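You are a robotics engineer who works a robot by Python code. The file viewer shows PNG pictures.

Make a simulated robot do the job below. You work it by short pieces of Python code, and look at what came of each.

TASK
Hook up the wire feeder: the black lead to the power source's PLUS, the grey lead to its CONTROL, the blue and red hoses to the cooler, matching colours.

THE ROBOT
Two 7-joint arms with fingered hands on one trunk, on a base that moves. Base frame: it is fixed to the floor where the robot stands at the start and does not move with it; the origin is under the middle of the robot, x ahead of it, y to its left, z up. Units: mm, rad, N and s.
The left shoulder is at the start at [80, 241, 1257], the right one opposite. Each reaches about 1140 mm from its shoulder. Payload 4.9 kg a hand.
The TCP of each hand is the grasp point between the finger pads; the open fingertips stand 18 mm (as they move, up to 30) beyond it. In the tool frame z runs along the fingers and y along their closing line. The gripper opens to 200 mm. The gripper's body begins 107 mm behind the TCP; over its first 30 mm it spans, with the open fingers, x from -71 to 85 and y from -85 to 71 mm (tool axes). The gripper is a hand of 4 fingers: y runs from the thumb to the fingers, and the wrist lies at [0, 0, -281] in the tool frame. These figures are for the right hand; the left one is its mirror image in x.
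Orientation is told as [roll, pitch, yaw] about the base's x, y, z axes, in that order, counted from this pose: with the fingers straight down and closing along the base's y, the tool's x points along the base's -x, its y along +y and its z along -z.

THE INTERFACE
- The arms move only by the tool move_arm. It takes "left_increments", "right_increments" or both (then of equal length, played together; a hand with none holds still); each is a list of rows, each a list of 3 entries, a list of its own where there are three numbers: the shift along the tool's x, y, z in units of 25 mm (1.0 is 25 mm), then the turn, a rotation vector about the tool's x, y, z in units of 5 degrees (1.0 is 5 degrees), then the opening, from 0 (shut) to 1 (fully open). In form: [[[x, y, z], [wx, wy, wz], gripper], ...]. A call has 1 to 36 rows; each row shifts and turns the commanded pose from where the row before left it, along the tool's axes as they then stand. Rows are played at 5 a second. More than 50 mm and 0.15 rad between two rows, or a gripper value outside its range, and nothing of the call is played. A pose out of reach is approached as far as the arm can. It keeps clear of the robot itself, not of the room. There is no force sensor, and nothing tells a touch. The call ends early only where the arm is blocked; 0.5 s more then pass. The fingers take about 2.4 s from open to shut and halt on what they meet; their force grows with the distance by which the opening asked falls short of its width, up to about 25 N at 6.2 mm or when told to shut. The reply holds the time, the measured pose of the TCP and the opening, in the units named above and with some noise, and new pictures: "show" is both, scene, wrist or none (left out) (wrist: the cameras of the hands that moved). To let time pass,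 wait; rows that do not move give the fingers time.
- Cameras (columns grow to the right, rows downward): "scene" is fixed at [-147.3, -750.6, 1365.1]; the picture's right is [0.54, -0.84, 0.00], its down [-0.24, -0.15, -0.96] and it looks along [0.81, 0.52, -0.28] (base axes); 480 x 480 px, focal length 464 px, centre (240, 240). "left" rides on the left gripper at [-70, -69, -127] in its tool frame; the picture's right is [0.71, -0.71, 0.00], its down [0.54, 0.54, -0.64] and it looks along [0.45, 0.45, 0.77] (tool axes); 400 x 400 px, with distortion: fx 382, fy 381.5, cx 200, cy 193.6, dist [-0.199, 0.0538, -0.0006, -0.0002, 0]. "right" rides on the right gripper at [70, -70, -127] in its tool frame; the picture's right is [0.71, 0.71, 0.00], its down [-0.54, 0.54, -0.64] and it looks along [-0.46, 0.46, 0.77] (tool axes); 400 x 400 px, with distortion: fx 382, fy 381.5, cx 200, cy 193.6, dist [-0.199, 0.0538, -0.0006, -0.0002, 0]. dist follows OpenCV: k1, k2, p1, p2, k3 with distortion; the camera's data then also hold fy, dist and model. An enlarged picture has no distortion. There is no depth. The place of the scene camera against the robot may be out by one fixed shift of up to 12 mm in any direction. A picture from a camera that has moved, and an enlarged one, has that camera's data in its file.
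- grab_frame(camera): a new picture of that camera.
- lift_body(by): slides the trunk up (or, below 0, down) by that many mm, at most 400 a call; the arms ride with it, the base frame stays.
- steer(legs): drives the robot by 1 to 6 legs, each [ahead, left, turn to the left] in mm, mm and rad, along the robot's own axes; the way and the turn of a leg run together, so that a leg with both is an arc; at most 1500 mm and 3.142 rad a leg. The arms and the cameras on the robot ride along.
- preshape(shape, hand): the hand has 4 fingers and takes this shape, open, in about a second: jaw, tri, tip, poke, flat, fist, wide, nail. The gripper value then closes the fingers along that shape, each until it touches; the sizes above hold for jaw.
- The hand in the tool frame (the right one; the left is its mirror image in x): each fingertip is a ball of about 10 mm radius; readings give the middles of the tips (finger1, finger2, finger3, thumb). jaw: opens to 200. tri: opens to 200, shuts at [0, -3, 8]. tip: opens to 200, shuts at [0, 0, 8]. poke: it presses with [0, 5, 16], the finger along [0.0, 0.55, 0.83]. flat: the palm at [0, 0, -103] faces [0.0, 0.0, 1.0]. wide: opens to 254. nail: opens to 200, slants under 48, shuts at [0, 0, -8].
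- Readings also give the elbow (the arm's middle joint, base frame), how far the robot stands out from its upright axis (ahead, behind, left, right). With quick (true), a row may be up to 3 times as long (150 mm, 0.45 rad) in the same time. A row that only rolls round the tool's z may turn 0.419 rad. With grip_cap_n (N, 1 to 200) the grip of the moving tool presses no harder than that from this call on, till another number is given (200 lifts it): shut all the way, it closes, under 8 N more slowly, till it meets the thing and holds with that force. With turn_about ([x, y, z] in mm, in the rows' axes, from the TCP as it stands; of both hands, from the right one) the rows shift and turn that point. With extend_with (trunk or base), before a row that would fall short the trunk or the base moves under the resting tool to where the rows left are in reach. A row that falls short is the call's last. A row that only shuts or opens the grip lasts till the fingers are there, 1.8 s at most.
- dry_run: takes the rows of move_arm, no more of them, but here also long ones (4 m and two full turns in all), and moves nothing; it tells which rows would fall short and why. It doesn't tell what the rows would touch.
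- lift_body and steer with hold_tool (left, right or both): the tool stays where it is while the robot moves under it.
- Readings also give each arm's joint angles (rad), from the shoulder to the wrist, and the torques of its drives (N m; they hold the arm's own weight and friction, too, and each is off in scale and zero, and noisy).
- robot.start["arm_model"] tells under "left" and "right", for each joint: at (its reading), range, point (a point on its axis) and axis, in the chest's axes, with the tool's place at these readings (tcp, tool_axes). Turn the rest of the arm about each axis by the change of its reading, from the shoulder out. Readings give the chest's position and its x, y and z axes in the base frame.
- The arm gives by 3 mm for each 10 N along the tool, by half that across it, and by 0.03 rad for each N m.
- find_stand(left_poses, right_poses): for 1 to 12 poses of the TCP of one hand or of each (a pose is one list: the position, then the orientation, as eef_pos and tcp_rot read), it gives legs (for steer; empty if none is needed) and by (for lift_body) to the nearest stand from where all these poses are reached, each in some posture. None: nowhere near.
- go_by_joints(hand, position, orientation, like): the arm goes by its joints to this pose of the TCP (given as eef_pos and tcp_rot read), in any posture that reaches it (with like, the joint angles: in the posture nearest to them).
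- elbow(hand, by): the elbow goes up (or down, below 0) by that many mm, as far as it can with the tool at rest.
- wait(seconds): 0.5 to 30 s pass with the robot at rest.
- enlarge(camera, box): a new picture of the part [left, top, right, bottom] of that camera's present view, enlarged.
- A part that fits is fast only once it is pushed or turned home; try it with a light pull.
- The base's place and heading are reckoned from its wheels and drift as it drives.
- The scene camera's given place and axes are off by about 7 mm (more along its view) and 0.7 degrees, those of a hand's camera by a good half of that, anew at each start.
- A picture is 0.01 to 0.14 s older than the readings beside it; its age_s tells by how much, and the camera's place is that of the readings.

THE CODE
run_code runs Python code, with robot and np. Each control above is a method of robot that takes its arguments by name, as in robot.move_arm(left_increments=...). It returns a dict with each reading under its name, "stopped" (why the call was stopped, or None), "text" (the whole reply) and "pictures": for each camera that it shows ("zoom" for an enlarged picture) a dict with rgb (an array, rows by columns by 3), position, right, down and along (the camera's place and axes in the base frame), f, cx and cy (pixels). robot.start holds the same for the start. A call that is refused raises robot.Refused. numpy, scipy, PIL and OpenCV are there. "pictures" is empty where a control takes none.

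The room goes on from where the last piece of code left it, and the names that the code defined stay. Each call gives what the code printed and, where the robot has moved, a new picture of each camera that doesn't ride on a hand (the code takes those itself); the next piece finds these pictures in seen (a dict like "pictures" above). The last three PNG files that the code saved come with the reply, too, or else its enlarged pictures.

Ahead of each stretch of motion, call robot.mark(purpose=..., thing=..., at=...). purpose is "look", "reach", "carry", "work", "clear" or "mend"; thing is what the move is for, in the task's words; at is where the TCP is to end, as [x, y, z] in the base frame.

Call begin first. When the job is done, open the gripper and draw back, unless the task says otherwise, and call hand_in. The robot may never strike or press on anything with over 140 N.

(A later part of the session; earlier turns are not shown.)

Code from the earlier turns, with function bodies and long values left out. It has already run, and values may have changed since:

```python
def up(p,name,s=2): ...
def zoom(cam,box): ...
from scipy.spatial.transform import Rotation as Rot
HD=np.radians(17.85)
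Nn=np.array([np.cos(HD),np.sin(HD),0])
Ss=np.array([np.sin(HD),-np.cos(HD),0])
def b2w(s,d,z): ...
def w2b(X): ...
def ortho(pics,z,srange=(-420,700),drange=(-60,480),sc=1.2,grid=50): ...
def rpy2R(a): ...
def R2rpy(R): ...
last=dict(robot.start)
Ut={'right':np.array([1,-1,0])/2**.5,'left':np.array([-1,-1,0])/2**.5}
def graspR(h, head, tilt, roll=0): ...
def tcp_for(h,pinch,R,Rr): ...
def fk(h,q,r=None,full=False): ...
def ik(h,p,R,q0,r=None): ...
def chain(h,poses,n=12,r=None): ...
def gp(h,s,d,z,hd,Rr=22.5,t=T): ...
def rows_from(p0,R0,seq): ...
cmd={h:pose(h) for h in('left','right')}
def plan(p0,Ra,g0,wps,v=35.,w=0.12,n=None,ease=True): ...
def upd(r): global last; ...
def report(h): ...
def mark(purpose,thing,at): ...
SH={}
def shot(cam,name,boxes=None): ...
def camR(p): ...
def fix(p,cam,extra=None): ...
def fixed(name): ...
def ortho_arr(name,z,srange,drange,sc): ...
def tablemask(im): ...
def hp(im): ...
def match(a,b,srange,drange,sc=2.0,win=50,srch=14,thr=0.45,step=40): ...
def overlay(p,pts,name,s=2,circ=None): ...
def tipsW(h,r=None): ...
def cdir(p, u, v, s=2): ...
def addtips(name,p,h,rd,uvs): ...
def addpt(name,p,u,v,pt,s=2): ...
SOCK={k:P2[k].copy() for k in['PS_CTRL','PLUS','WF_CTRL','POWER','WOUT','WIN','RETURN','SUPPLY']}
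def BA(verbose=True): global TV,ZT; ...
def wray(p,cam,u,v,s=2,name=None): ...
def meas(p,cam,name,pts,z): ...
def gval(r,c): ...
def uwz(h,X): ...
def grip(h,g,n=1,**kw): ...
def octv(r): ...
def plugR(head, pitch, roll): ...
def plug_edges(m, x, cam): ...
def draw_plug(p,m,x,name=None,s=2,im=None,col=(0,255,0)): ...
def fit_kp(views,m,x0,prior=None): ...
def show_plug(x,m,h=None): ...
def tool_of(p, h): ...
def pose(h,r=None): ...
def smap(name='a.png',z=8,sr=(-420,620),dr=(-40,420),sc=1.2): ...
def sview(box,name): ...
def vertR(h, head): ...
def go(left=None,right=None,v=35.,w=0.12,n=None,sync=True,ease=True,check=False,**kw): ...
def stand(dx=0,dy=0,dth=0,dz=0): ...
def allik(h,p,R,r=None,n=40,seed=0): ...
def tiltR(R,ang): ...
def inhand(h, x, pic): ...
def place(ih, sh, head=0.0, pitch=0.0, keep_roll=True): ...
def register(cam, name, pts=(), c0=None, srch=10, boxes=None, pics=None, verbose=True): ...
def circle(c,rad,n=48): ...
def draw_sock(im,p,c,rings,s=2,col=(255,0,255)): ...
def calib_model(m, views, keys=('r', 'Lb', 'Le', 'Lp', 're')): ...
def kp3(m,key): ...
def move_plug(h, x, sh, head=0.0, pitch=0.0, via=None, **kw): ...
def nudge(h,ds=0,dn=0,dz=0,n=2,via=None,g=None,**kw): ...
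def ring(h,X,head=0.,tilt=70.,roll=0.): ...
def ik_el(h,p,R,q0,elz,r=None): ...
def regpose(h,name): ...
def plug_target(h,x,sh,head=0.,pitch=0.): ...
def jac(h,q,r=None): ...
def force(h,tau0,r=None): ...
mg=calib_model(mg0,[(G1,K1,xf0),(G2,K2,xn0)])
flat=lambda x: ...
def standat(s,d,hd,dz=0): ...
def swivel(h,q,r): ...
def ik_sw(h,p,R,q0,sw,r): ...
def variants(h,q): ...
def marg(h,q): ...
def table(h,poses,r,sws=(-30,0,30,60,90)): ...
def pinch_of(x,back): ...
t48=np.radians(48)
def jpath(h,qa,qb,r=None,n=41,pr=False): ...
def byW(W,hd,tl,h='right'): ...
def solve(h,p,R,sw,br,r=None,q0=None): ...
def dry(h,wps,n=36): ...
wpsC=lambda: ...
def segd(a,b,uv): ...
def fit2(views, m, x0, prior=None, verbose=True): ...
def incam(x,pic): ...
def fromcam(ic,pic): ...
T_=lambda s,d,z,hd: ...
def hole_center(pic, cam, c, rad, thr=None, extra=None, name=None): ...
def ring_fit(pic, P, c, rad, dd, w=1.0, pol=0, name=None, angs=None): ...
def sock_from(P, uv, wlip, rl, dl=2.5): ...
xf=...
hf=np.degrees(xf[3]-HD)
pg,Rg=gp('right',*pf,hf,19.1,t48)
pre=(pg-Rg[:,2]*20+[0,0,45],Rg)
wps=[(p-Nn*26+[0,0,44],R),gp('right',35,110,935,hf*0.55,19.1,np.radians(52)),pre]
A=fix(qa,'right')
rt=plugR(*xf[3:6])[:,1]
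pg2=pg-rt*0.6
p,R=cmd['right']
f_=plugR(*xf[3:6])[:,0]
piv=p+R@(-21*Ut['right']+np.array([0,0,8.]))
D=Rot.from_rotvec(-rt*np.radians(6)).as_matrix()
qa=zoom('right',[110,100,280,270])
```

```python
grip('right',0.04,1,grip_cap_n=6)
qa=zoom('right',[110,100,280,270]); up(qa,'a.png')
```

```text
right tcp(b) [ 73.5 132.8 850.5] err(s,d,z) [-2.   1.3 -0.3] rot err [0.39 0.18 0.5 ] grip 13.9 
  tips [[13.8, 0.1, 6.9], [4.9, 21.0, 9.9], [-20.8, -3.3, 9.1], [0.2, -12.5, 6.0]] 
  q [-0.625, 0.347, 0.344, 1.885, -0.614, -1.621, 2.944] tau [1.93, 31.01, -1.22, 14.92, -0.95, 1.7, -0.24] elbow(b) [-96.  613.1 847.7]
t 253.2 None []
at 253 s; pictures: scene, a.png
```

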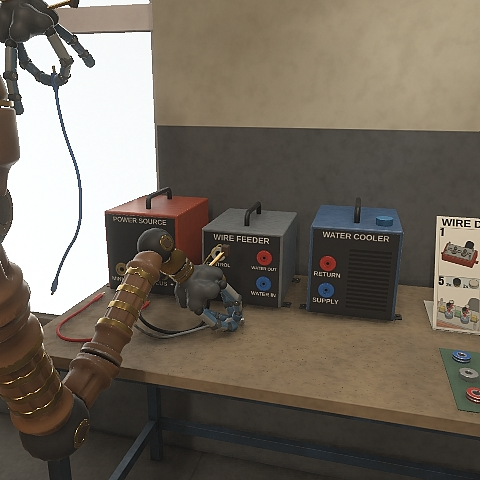

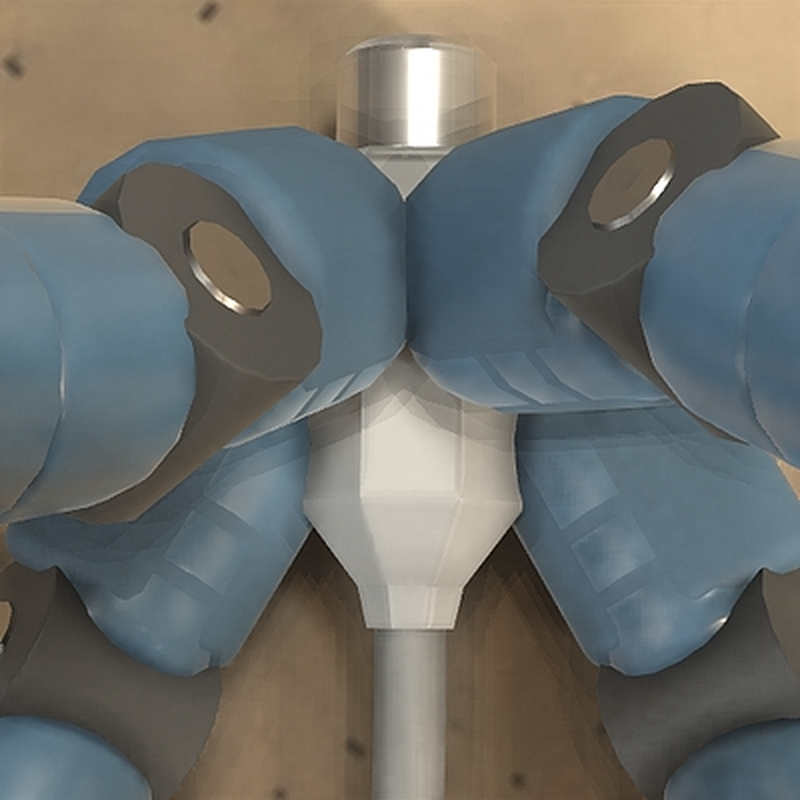

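```python
p,R=cmd['right']
mark('carry','grey lead',gp('right',0,62,972,0,19.1,t48)[0])
go(right=[(p+[0,0,55],R,None)],n=5,sync=False,grip_cap_n=10)
q1=zoom('right',[155,100,235,180]); up(q1,'a.png')
q2=zoom('right',[155,175,235,255]); up(q2,'b.png')
Sa=sview([215,285,250,320],'c.png')
```

```text
right tcp(b) [ 74.8 132.4 905.1] err(s,d,z) [-0.6  0.9 -0.7] rot err [-0.11  0.02  0.1 ] grip 13.3 
  tips [[11.6, -1.0, 6.3], [6.2, 20.2, 9.1], [-20.0, -4.8, 8.8], [0.2, -12.5, 6.0]] 
  q [-0.613, 0.419, 0.332, 1.93, -0.653, -1.71, 2.873] tau [1.18, 34.71, -2.1, 15.88, -0.79, 1.26, -0.28] elbow(b) [-104.7  588.   864.4]
t 254.7 5 rows []
at 255 s; pictures: scene, a.png, b.png, c.png
```

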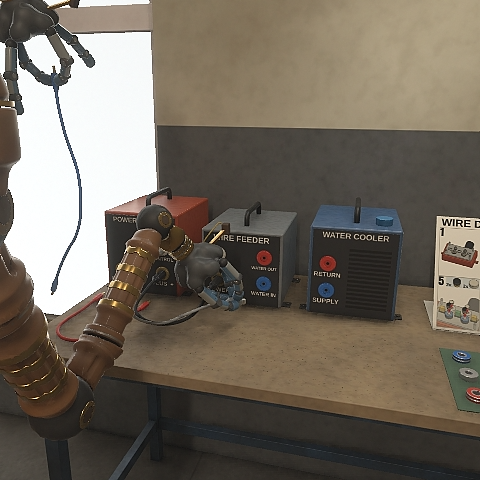

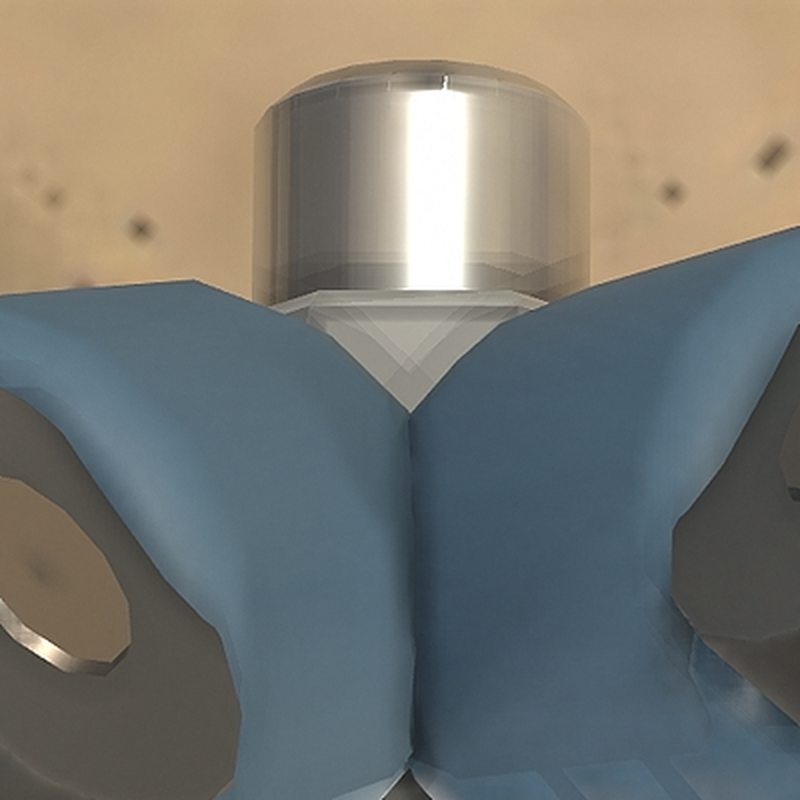

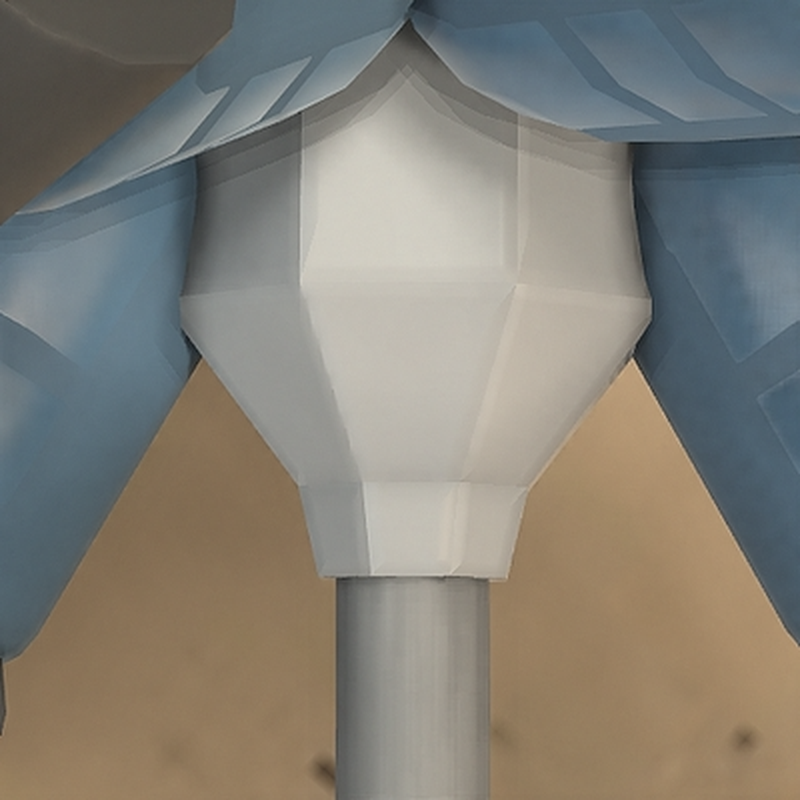

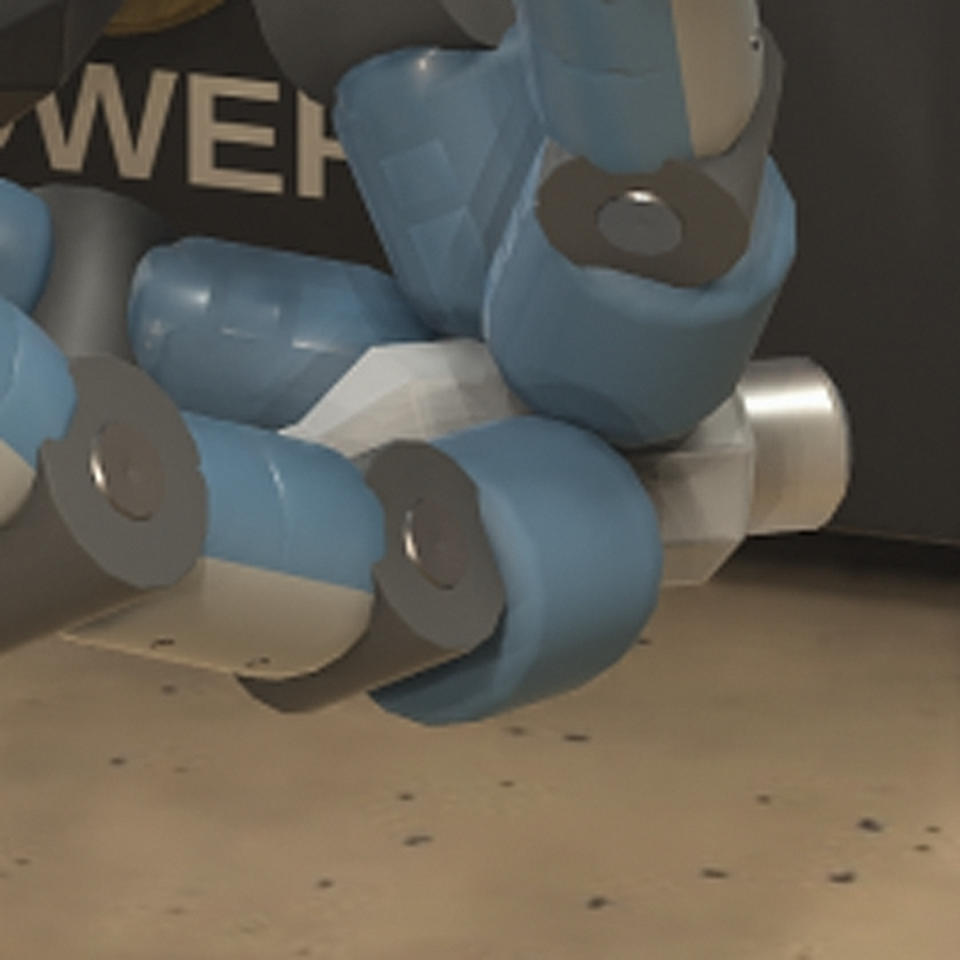

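```python
e=register('right','g4')
P0=fixed('g4')[0]
def same(pic,P0):
    # a zoom taken at rest, with the registered pose of its view
    q=dict(pic)
    for k in('position','right','down','along'): q[k]=np.array(P0[k])
    return q
print(np.abs(camR(q1)-camR(SH['g4']['pics'][0])).max(), np.abs(camR(q2)-camR(SH['g4']['pics'][0])).max())
A1=same(q1,P0); A2=same(q2,P0)
Kh1={'t':(421,59),'pL':(253,200),'pR':(590,200),'E:s7:s0':(420,291)}
Kh2=dict(b7=(302,285),b0=(519,286),b6=(180,298),e7=(372,576),e0=(452,577),e6=(320,578),e1=(508,580)); Kh2.pop('b6')
Ks=dict(s1=(752,451),s2=(746,540),s3=(706,583),b7=(370,346),p1=(790,358),p2=(790,532))
x0=xf+[0,0,62,0,0,0]
xm=fit2([(A1,Kh1),(A2,Kh2)],mg,x0); show_plug(xm,mg,'right')
xs=fit2([(A1,Kh1),(A2,Kh2),(Sa,Ks)],mg,xm); show_plug(xs,mg,'right')
draw_plug(Sa,mg,xs,'a.png')
up(robot.grab_frame(camera='right')['pictures']['right'],'b.png')
sview([110,240,260,360],'c.png')
```

```text
g4 76 matches; corr [-1.2 -1.3  0.3] [ 0.01 -0.01 -0.09] sd [0.39, 0.43, 0.17] rms 0.22
0.0 0.0
rms 2.39 sd [0.  0.  0.3] [0.1 0.3 0.4] res [-1, -1, 0, -1, -9, 0, 0, 1, 0, 0, 0, 0, -1, -2, 1, 0, 0]
shoulder(b) [ 94.  115.3 887.6] tip(b) [103.7 107.  886.1] head/pitch/roll [-49.3  -6.8  -0.9]
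  angle to tool z 41.1 tips in plug axes (nose,right,up): [array([-16.5,   7.8,  16.3]), array([-26.7,  18.8,   0.2]), array([-27.5, -17.4,   0.2]), array([-16.6,  -8.4,  16.8])]
rms 2.59 sd [0.  0.  0.1] [0.1 0.2 0.3] res [-1, 0, -1, -1, -12, 0, 1, 0, 1, 0, -1, 0, -2, -1, 0, 0, -1, 1, -3, -3, 1, -1, -1, 1, -1, -1, 0]
shoulder(b) [ 94.  115.3 887.2] tip(b) [103.7 106.9 885.8] head/pitch/roll [-49.3  -6.3  -1. ]
  angle to tool z 41.6 tips in plug axes (nose,right,up): [array([-16.4,   7.8,  16.8]), array([-26.8,  18.8,   0.8]), array([-27.6, -17.4,   0.8]), array([-16.6,  -8.4,  17.3])]
at 255 s; pictures: a.png, b.png, c.png
```

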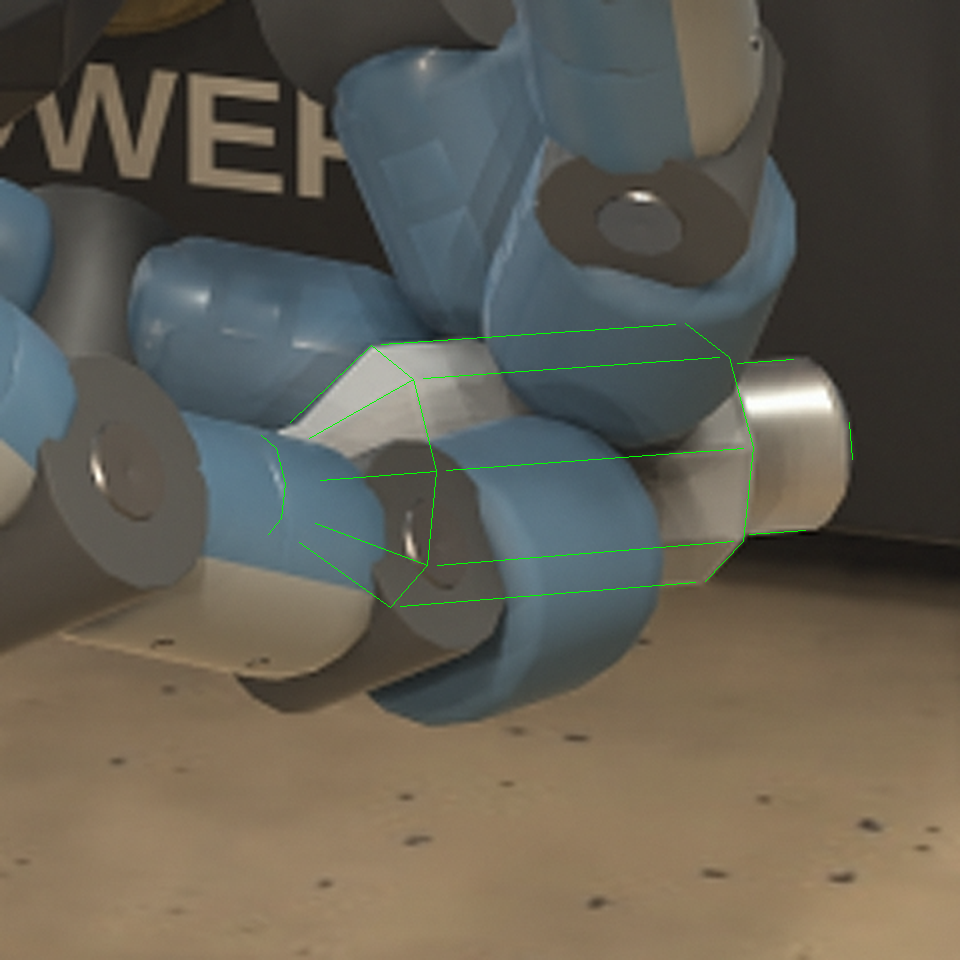

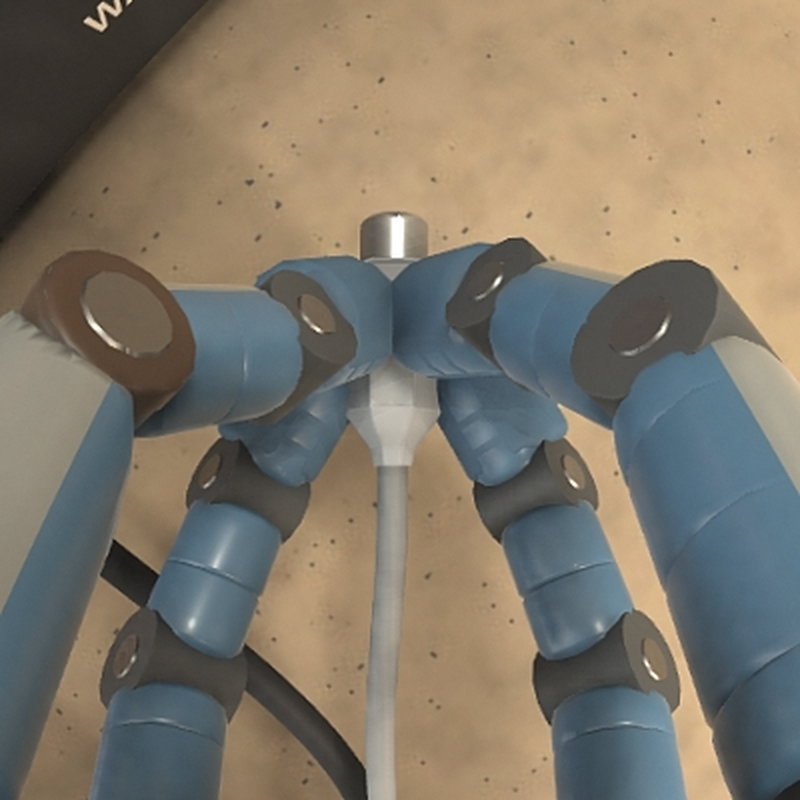

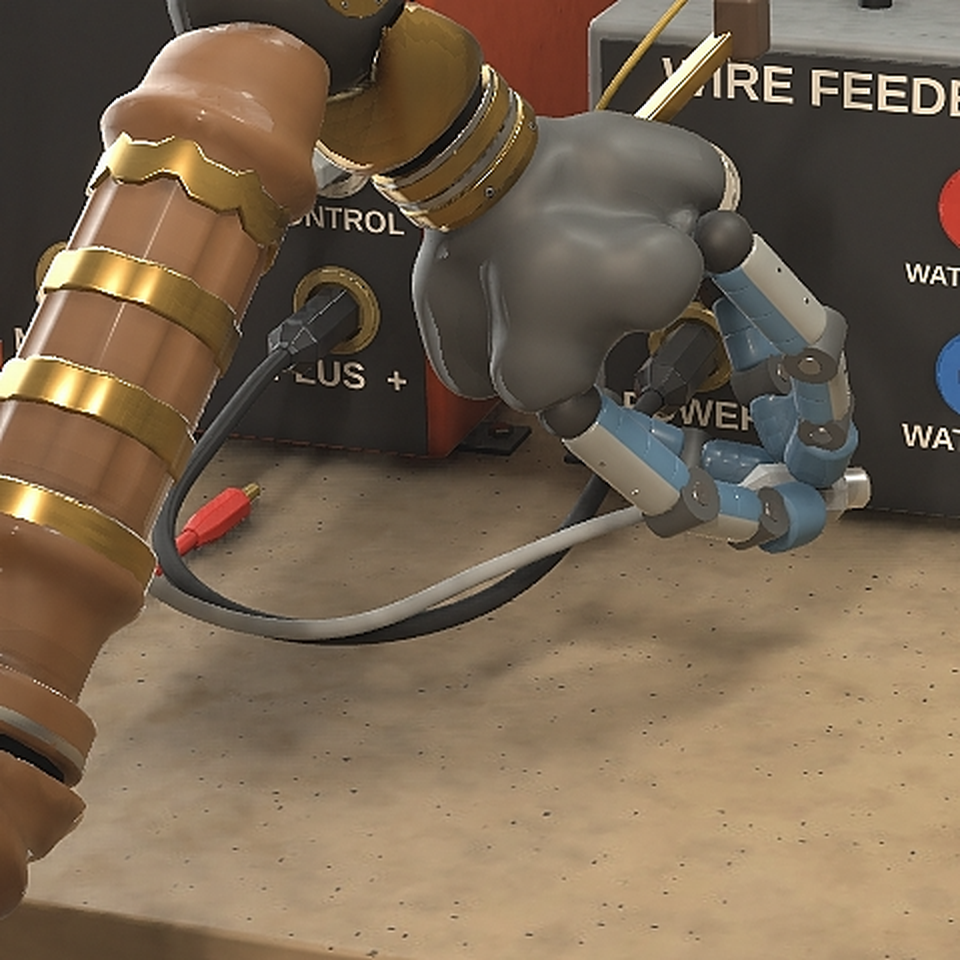

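```python
IC=incam(xs,P0); regpose('right','g4')
T_=lambda s,d,z,hd,pt=0:(*plug_target('right',xs,b2w(s,d,z),hd,pt),None)
wps=[T_(55,105,945,-30,-3),T_(8,68,970,-4),T_(-0.5,34,969.5,0)]
print(dry('right',[w_[:2] for w_ in wps])['text'])
mark('carry','grey lead',wps[-1][0])
r=go(right=wps,v=25,w=0.10)
q3=zoom('right',[150,30,240,120]); up(q3,'a.png')
q1=zoom('right',[155,100,235,180]); up(q1,'b.png')
q2=zoom('right',[155,175,235,255]); up(q2,'c.png')
```

```text
every row is in reach
right fingertips at the last pose, as now bent (base frame): [[809.0, -67.0, 987.0], [803.0, -80.0, 972.0], [791.0, -46.0, 971.0], [804.0, -52.0, 987.0]]
right tcp(b) [  0.6  61.4 985.8] err(s,d,z) [1.4 0.7 1. ] rot err [-0.06  0.23 -0.15] grip 12.8 
  tips [[11.6, -1.0, 6.3], [6.2, 20.2, 9.1], [-19.8, -4.2, 9.7], [0.2, -11.1, 5.9]] 
  q [-0.489, 0.487, 0.332, 2.011, -0.017, -1.637, 2.162] tau [1.01, 35.71, -2.07, 15.71, 0.83, 1.66, -0.27] elbow(b) [-81.9 558.9 881. ]
t 257.6 12 rows []
at 258 s; pictures: scene, a.png, b.png, c.png
```

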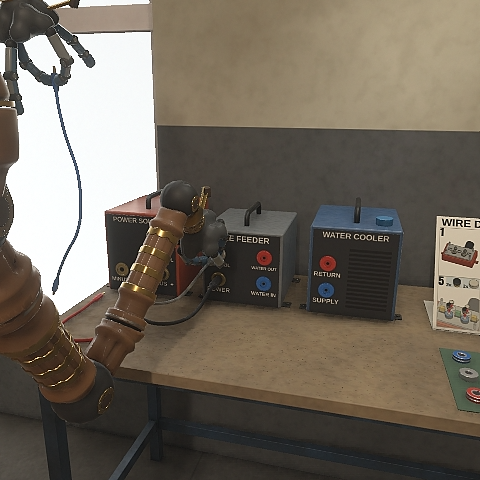

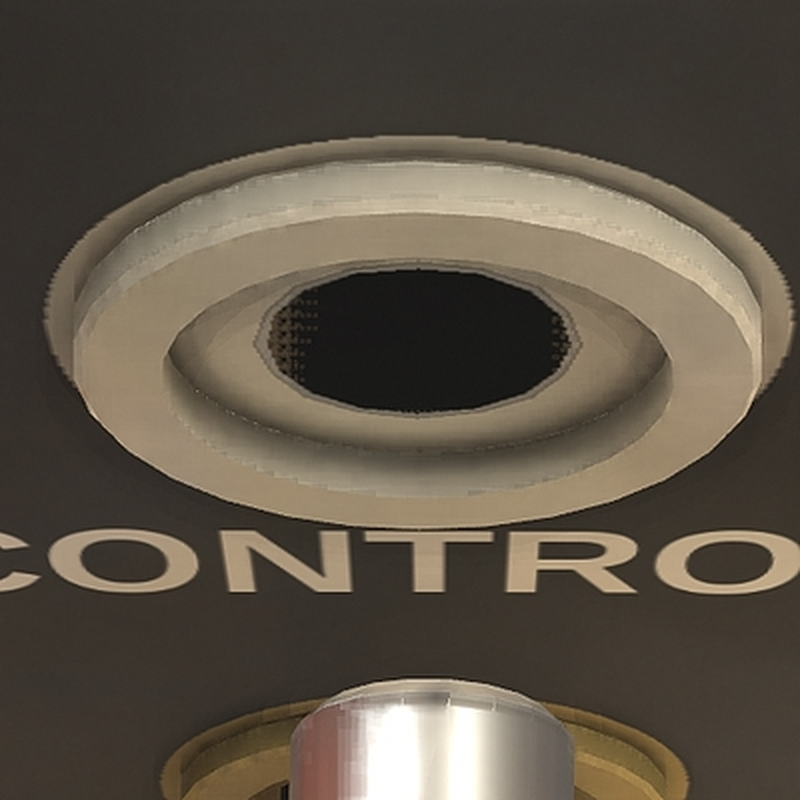

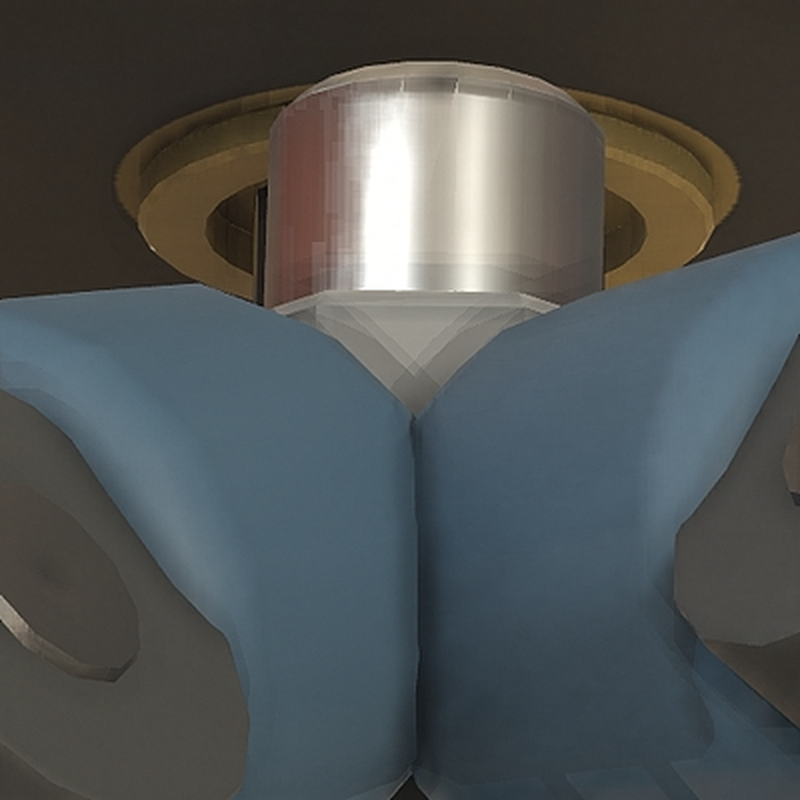

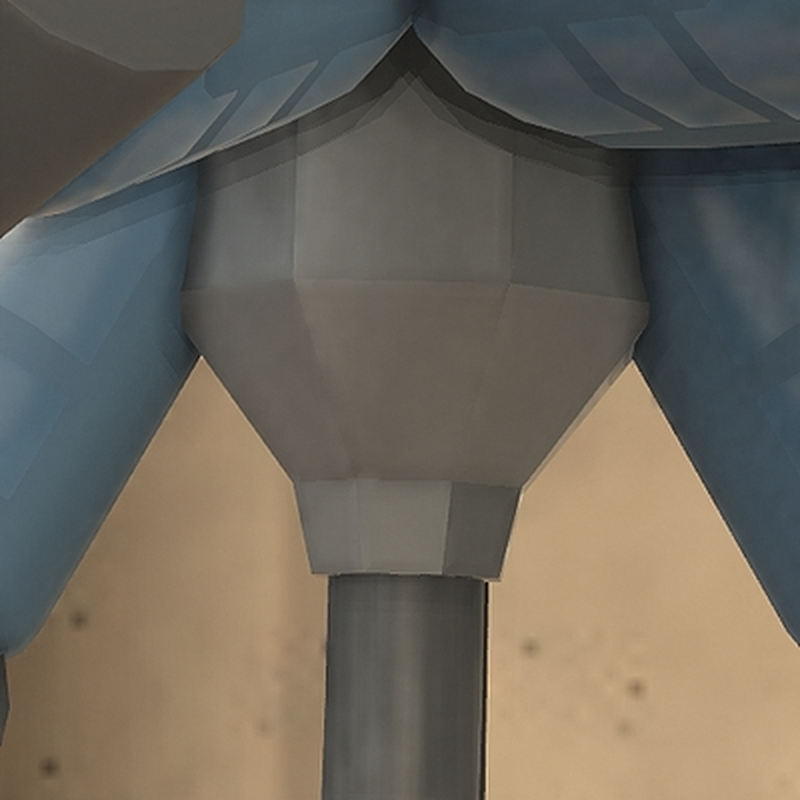

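```python
uv,rr=hole_center(q3,'right',SOCK['WF_CTRL'],8.6)
e=register('right','g5',pts=[(cdir(q3,*uv),SOCK['WF_CTRL'])]); P0=fixed('g5')[0]
P=same(q3,P0); A1=same(q1,P0); A2=same(q2,P0)
c=sock_from(P,uv,673-163,14.41); print('socket by size',w2b(c),'nominal',w2b(SOCK['WF_CTRL']))
Kh1={'t':(437,62),'pL':(267,200),'pR':(605,200),'E:s7:s0':(425,292)}
Kh2=dict(b7=(294,280),b0=(511,284),e7=(363,573),e0=(443,575),e6=(311,574),e1=(500,580))
x0=fromcam(IC,P0); show_plug(x0,mg)
xm=fit2([(A1,Kh1),(A2,Kh2)],mg,x0); show_plug(xm,mg,'right')
im=draw_plug(P,mg,xm); draw_sock(im,P,c,[(8.6,0),(14.41,2.5)]); im.save('a.png')
```

```text
hole seen at offset (s,z) [1.07, 0.66] radius 8.59 inliers 71
g5 40 matches; corr [-0.9  0.2  0.8] [ 0.05 -0.07 -0.01] sd [0.37, 0.51, 0.39] rms 0.25
socket by size [  0.1  -0.4 971.3] nominal [  0.1  -0.6 970.7]
shoulder(b) [  0.2  34.6 970.3] tip(b) [  0.3  21.8 970.3] head/pitch/roll [-0.2 -0.2 -0.9]
rms 2.26 sd [0.1 0.1 0.3] [0.1 0.3 0.4] res [-3, -2, -2, 0, -8, 1, -1, 1, 0, 0, 0, 0, 0, -1, 1, 0, 0]
shoulder(b) [  0.8  34.7 970.3] tip(b) [  1.1  21.9 970. ] head/pitch/roll [-1.3 -1.2 -2. ]
  angle to tool z 40.6 tips in plug axes (nose,right,up): [array([-16.3,   8. ,  16.6]), array([-26.2,  18.8,   0.2]), array([-27.2, -16.8,   0.1]), array([-17.5,  -7.2,  16.7])]
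at 258 s; pictures: a.png
```

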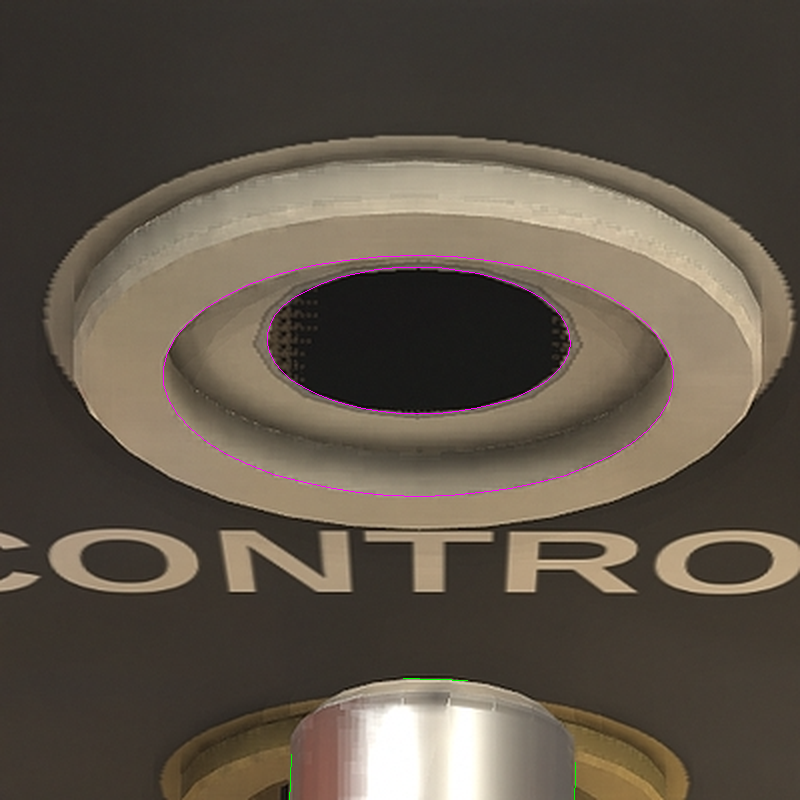

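```python
def aim(h,x,m,c,gap,n=4,**kw):
    # relative move: level the fitted plug and bring its tip to `gap` before socket centre c (same registered frame as x)
    tip=x[:3]+plugR(*x[3:6])[:,0]*m['Lp']; p,R=pose(h); D=plugR(HD,0,0)@plugR(x[3],x[4],0).T
    tgt=np.array(c)-Nn*gap; p1=tgt+D@(p-tip); run=(tgt-tip)@Nn
    pc,Rc=cmd[h]; dp=p1-p
    return go(**{h:[(pc+dp-Nn*run*0.6,D@Rc,None),(pc+dp,D@Rc,None)]},n=n,sync=False,ease=False,**kw)
regpose('right','g5'); IC=incam(xm,P0)
mark('work','grey lead',cmd['right'][0]+Nn*35)
aim('right',xm,mg,b2w(0.0,-0.5,970.9),4.0)
q3=zoom('right',[150,70,240,160]); up(q3,'a.png')
```

```text
right tcp(b) [  0.4  43.2 984.5] err(s,d,z) [ 1.5  0.5 -0.2] rot err [-0.21 -0.01 -0.05] grip 12.8 
  tips [[11.6, -1.0, 6.3], [6.2, 20.2, 9.1], [-19.8, -4.2, 9.7], [0.2, -11.1, 5.9]] 
  q [-0.482, 0.499, 0.333, 1.965, 0.005, -1.583, 2.138] tau [0.7, 36.92, -1.91, 16.01, 0.82, 1.66, -0.31] elbow(b) [-79.7 551.7 885.2]
t 258.8 4 rows []
at 259 s; pictures: scene, a.png
```

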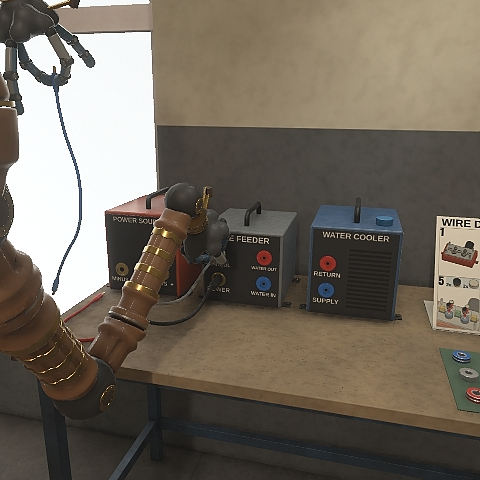

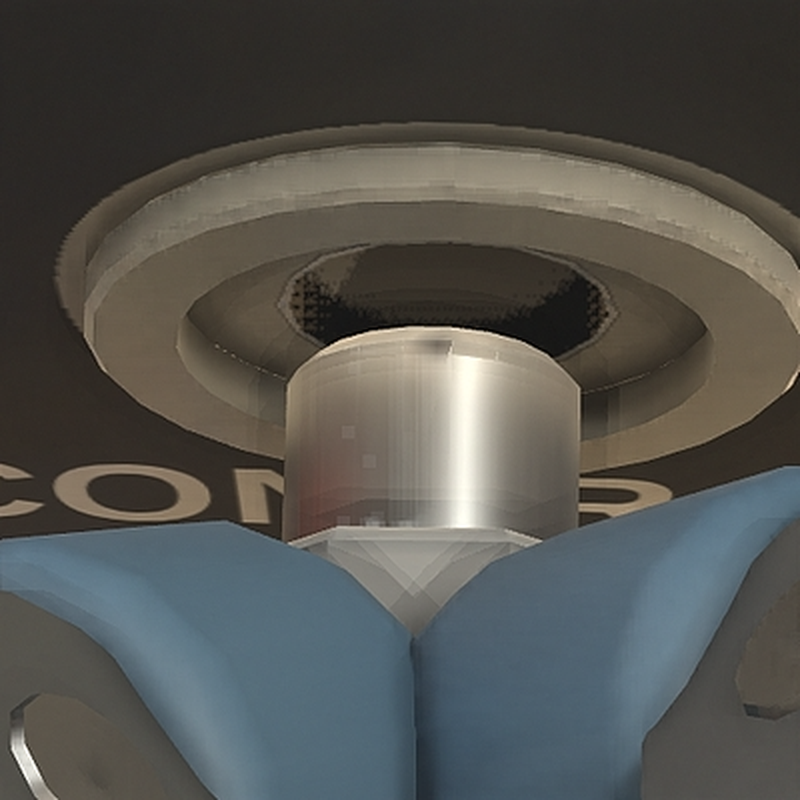

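```python
e=register('right','g6',pts=[(cdir(q3,445,303),SOCK['WF_CTRL'])]); P0=fixed('g6')[0]; P=same(q3,P0)
c=sock_from(P,(445,303),714-176,14.41); print('socket by size',w2b(c))
x=fromcam(IC,P0); show_plug(x,mg)
im=draw_plug(P,mg,x); draw_sock(im,P,c,[(8.6,0),(14.41,2.5)]); im.save('a.png')
```

```text
g6 32 matches; corr [-0.5 -0.3  0.2] [ 0.09 -0.14  0.01] sd [0.4, 0.5, 0.43] rms 0.25
socket by size [  0.   -0.5 971.2]
shoulder(b) [ -0.4  15.8 969.3] tip(b) [ -0.4   2.9 969.4] head/pitch/roll [ 0.1  0.2 -2.2]
at 259 s; pictures: a.png
```

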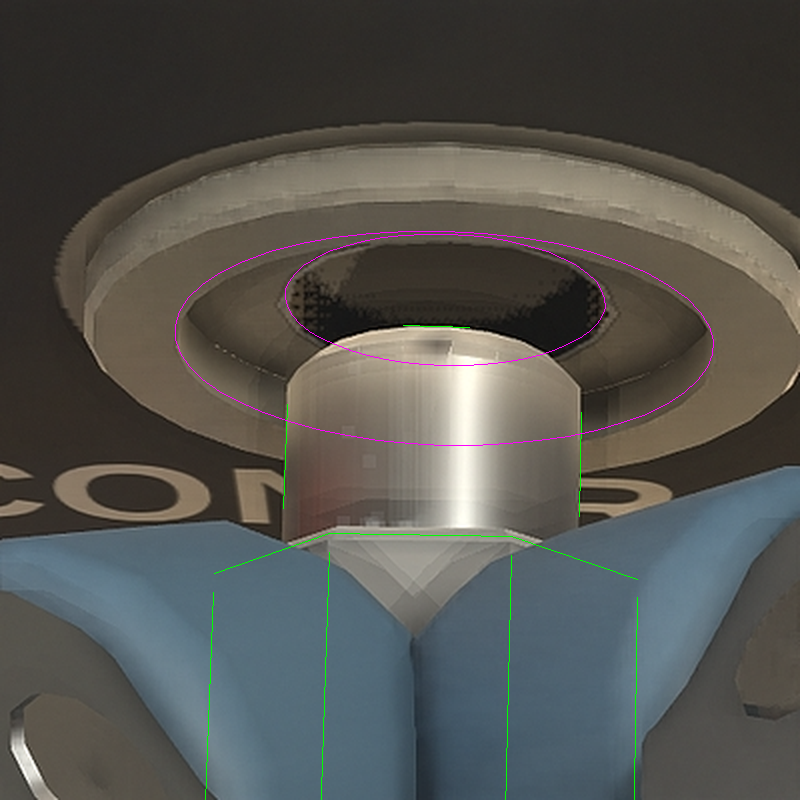

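```python
tau0=np.array(last['right_joint torques'])
nudge('right',ds=0.3,dn=16,dz=1.0,n=5,via=(0.3,1.5,1.6))
force('right',tau0)
q3=zoom('right',[150,90,240,180]); up(q3,'a.png')
q2=zoom('right',[155,175,235,255]); up(q2,'b.png')
```

```text
right tcp(b) [  1.3  30.9 986.3] err(s,d,z) [2.  4.2 0.5] rot err [-0.28  0.07 -0.25] grip 12.9 
  tips [[10.3, 1.3, 5.6], [4.4, 20.6, 9.2], [-20.0, -5.8, 9.3], [-0.2, -9.5, 4.8]] 
  q [-0.476, 0.525, 0.33, 1.923, -0.002, -1.571, 2.135] tau [0.35, 39.6, -2.35, 12.44, 1.33, 3.17, -0.26] elbow(b) [-81.5 542.1 889.3]
t 260.1 5 rows []
hand pushes with (s,n,z) N [-0.1 13.7 -3.1] resid [ 0.5  1.4  0.3 -0.5  0.1 -0.3  0. ]
at 261 s; pictures: scene, a.png, b.png
```

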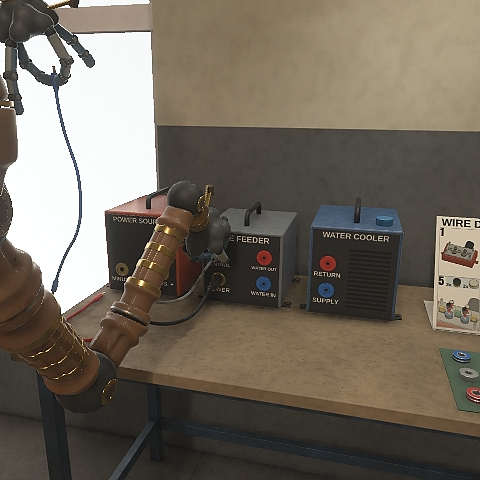

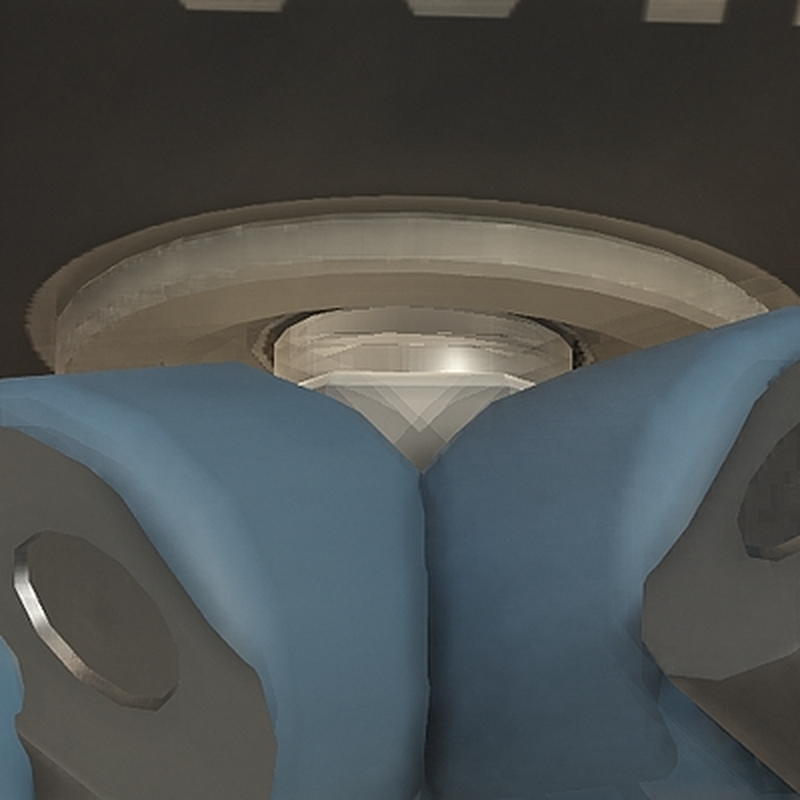

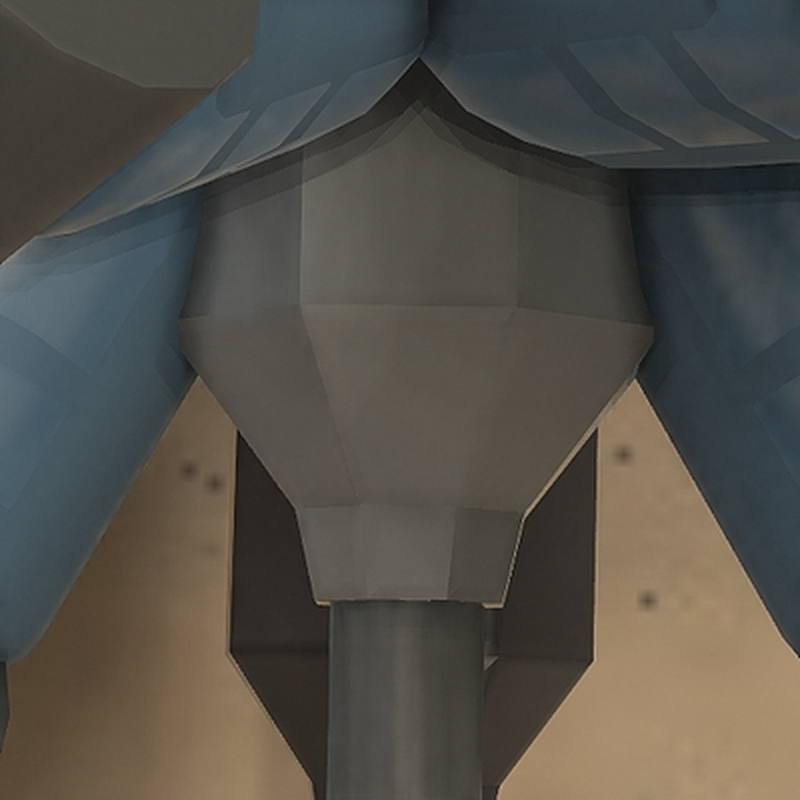

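```python
p,R=cmd['right']
Pc=ring('right',SOCK['WF_CTRL']-Nn*42.5-Ss*0.9+[0,0,-1.3],0,60)
mark('work','grey lead',Pc[0]+Nn*5)
go(right=[(p-Nn*5+[0,0,0.5],R,0.19)],n=2,sync=False,ease=False,grip_cap_n=9)
go(right=[(Pc[0],Pc[1],0.19)],n=4,sync=False,ease=False)
tau0=np.array(last['right_joint torques'])
up(robot.grab_frame(camera='right')['pictures']['right'],'a.png')
q3=zoom('right',[140,70,250,180]); up(q3,'b.png')
```

```text
right tcp(b) [ -0.4  31.5 984.8] err(s,d,z) [ 0.3 -0.2 -1.5] rot err [-0.23 -0.01  0.04] grip 31.7 
  tips [[21.5, 1.1, 6.7], [2.8, 28.5, 8.5], [-28.0, -2.6, 7.7], [0.1, -22.0, 6.6]] 
  q [-0.478, 0.52, 0.332, 1.932, 0.002, -1.571, 2.135] tau [1.13, 36.73, -1.85, 15.93, 0.93, 1.37, -0.3] elbow(b) [-79.  544.1 887.6]
t 261.5 2 rows []
right tcp(b) [ -1.   49.3 972.9] err(s,d,z) [-0.2  0.5 -0.5] rot err [ 0.02 -0.11 -0.14] grip 38.3 
  tips [[27.8, 0.1, 8.4], [-0.8, 29.6, 8.2], [-29.1, -0.4, 7.9], [0.4, -29.6, 7.4]] 
  q [-0.515, 0.353, 0.353, 2.033, 0.052, -1.325, 2.176] tau [1.55, 33.09, -1.23, 16.07, 0.85, 1.88, -0.31] elbow(b) [-73.9 609.7 850.9]
t 263.0 4 rows []
at 263 s; pictures: scene, a.png, b.png
```

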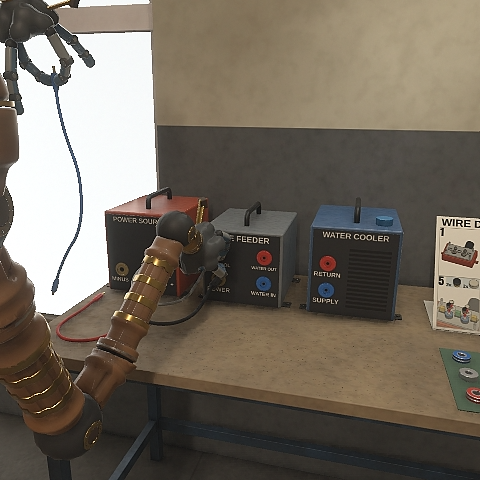

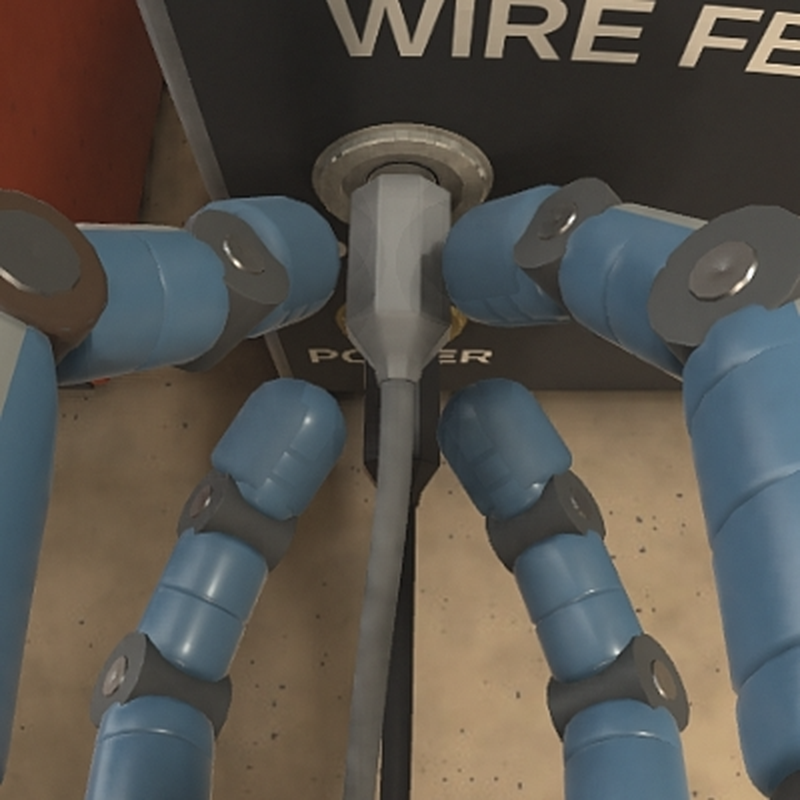

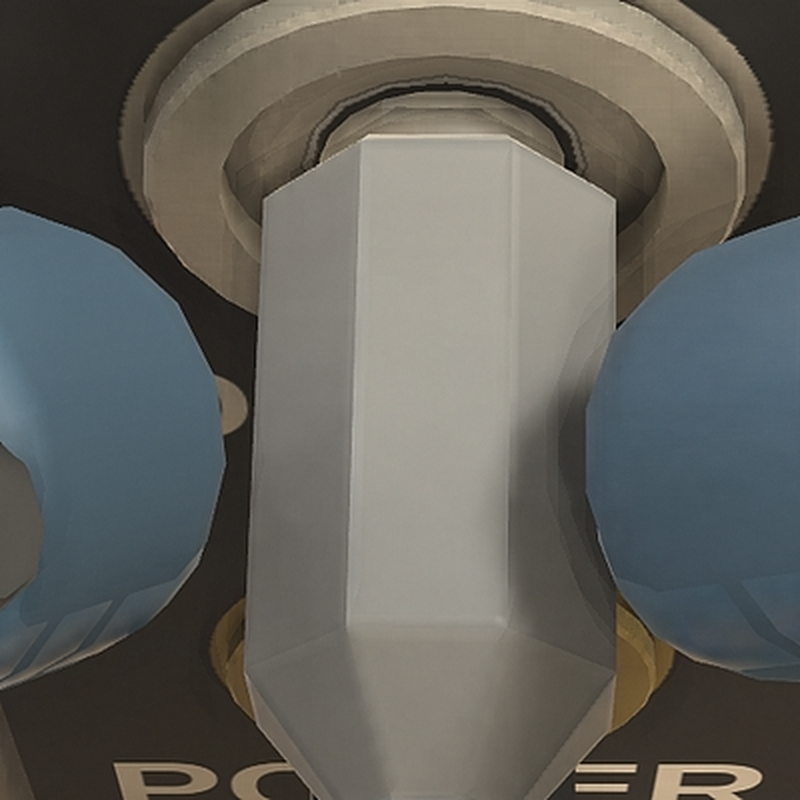

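```python
p,R=cmd['right']
go(right=[(p+Ss*1.3,R,0.0)],n=2,sync=False,ease=False)
nudge('right',dn=15,dz=1.2,n=6,via=(0,11,-0.3))
force('right',tau0)
q3=zoom('right',[140,70,250,180]); up(q3,'b.png')
```

```text
right tcp(b) [  0.6  49.4 972.9] err(s,d,z) [ 0.1  0.5 -0.5] rot err [ 0.   -0.16 -0.13] grip 15.8 
  tips [[19.4, 1.3, 8.2], [-0.6, 14.8, 8.0], [-15.5, -0.9, 7.3], [0.2, -18.7, 8.7]] 
  q [-0.511, 0.353, 0.354, 2.035, 0.056, -1.326, 2.173] tau [2.08, 31.28, -0.77, 16.15, 0.51, 1.75, -0.33] elbow(b) [-72.9 611.1 848.4]
t 264.5 2 rows []
right tcp(b) [  0.4  43.4 975.5] err(s,d,z) [-0.1  9.6  0.9] rot err [-0.09  0.24 -0.12] grip 15.8 
  tips [[16.5, 1.4, 7.4], [-1.0, 16.1, 8.0], [-16.0, 0.8, 7.9], [-0.3, -18.0, 8.2]] 
  q [-0.508, 0.375, 0.353, 2.007, 0.049, -1.33, 2.169] tau [1.16, 40.11, -2.18, 11.29, 0.91, 5.25, -0.24] elbow(b) [-73.9 599.5 854.7]
t 266.2 6 rows []
hand pushes with (s,n,z) N [ 1.6 28.4 -1.9] resid [-0.1  0.7 -0.1 -0.1 -0.2 -0.2  0.1]
at 266 s; pictures: scene, b.png
```

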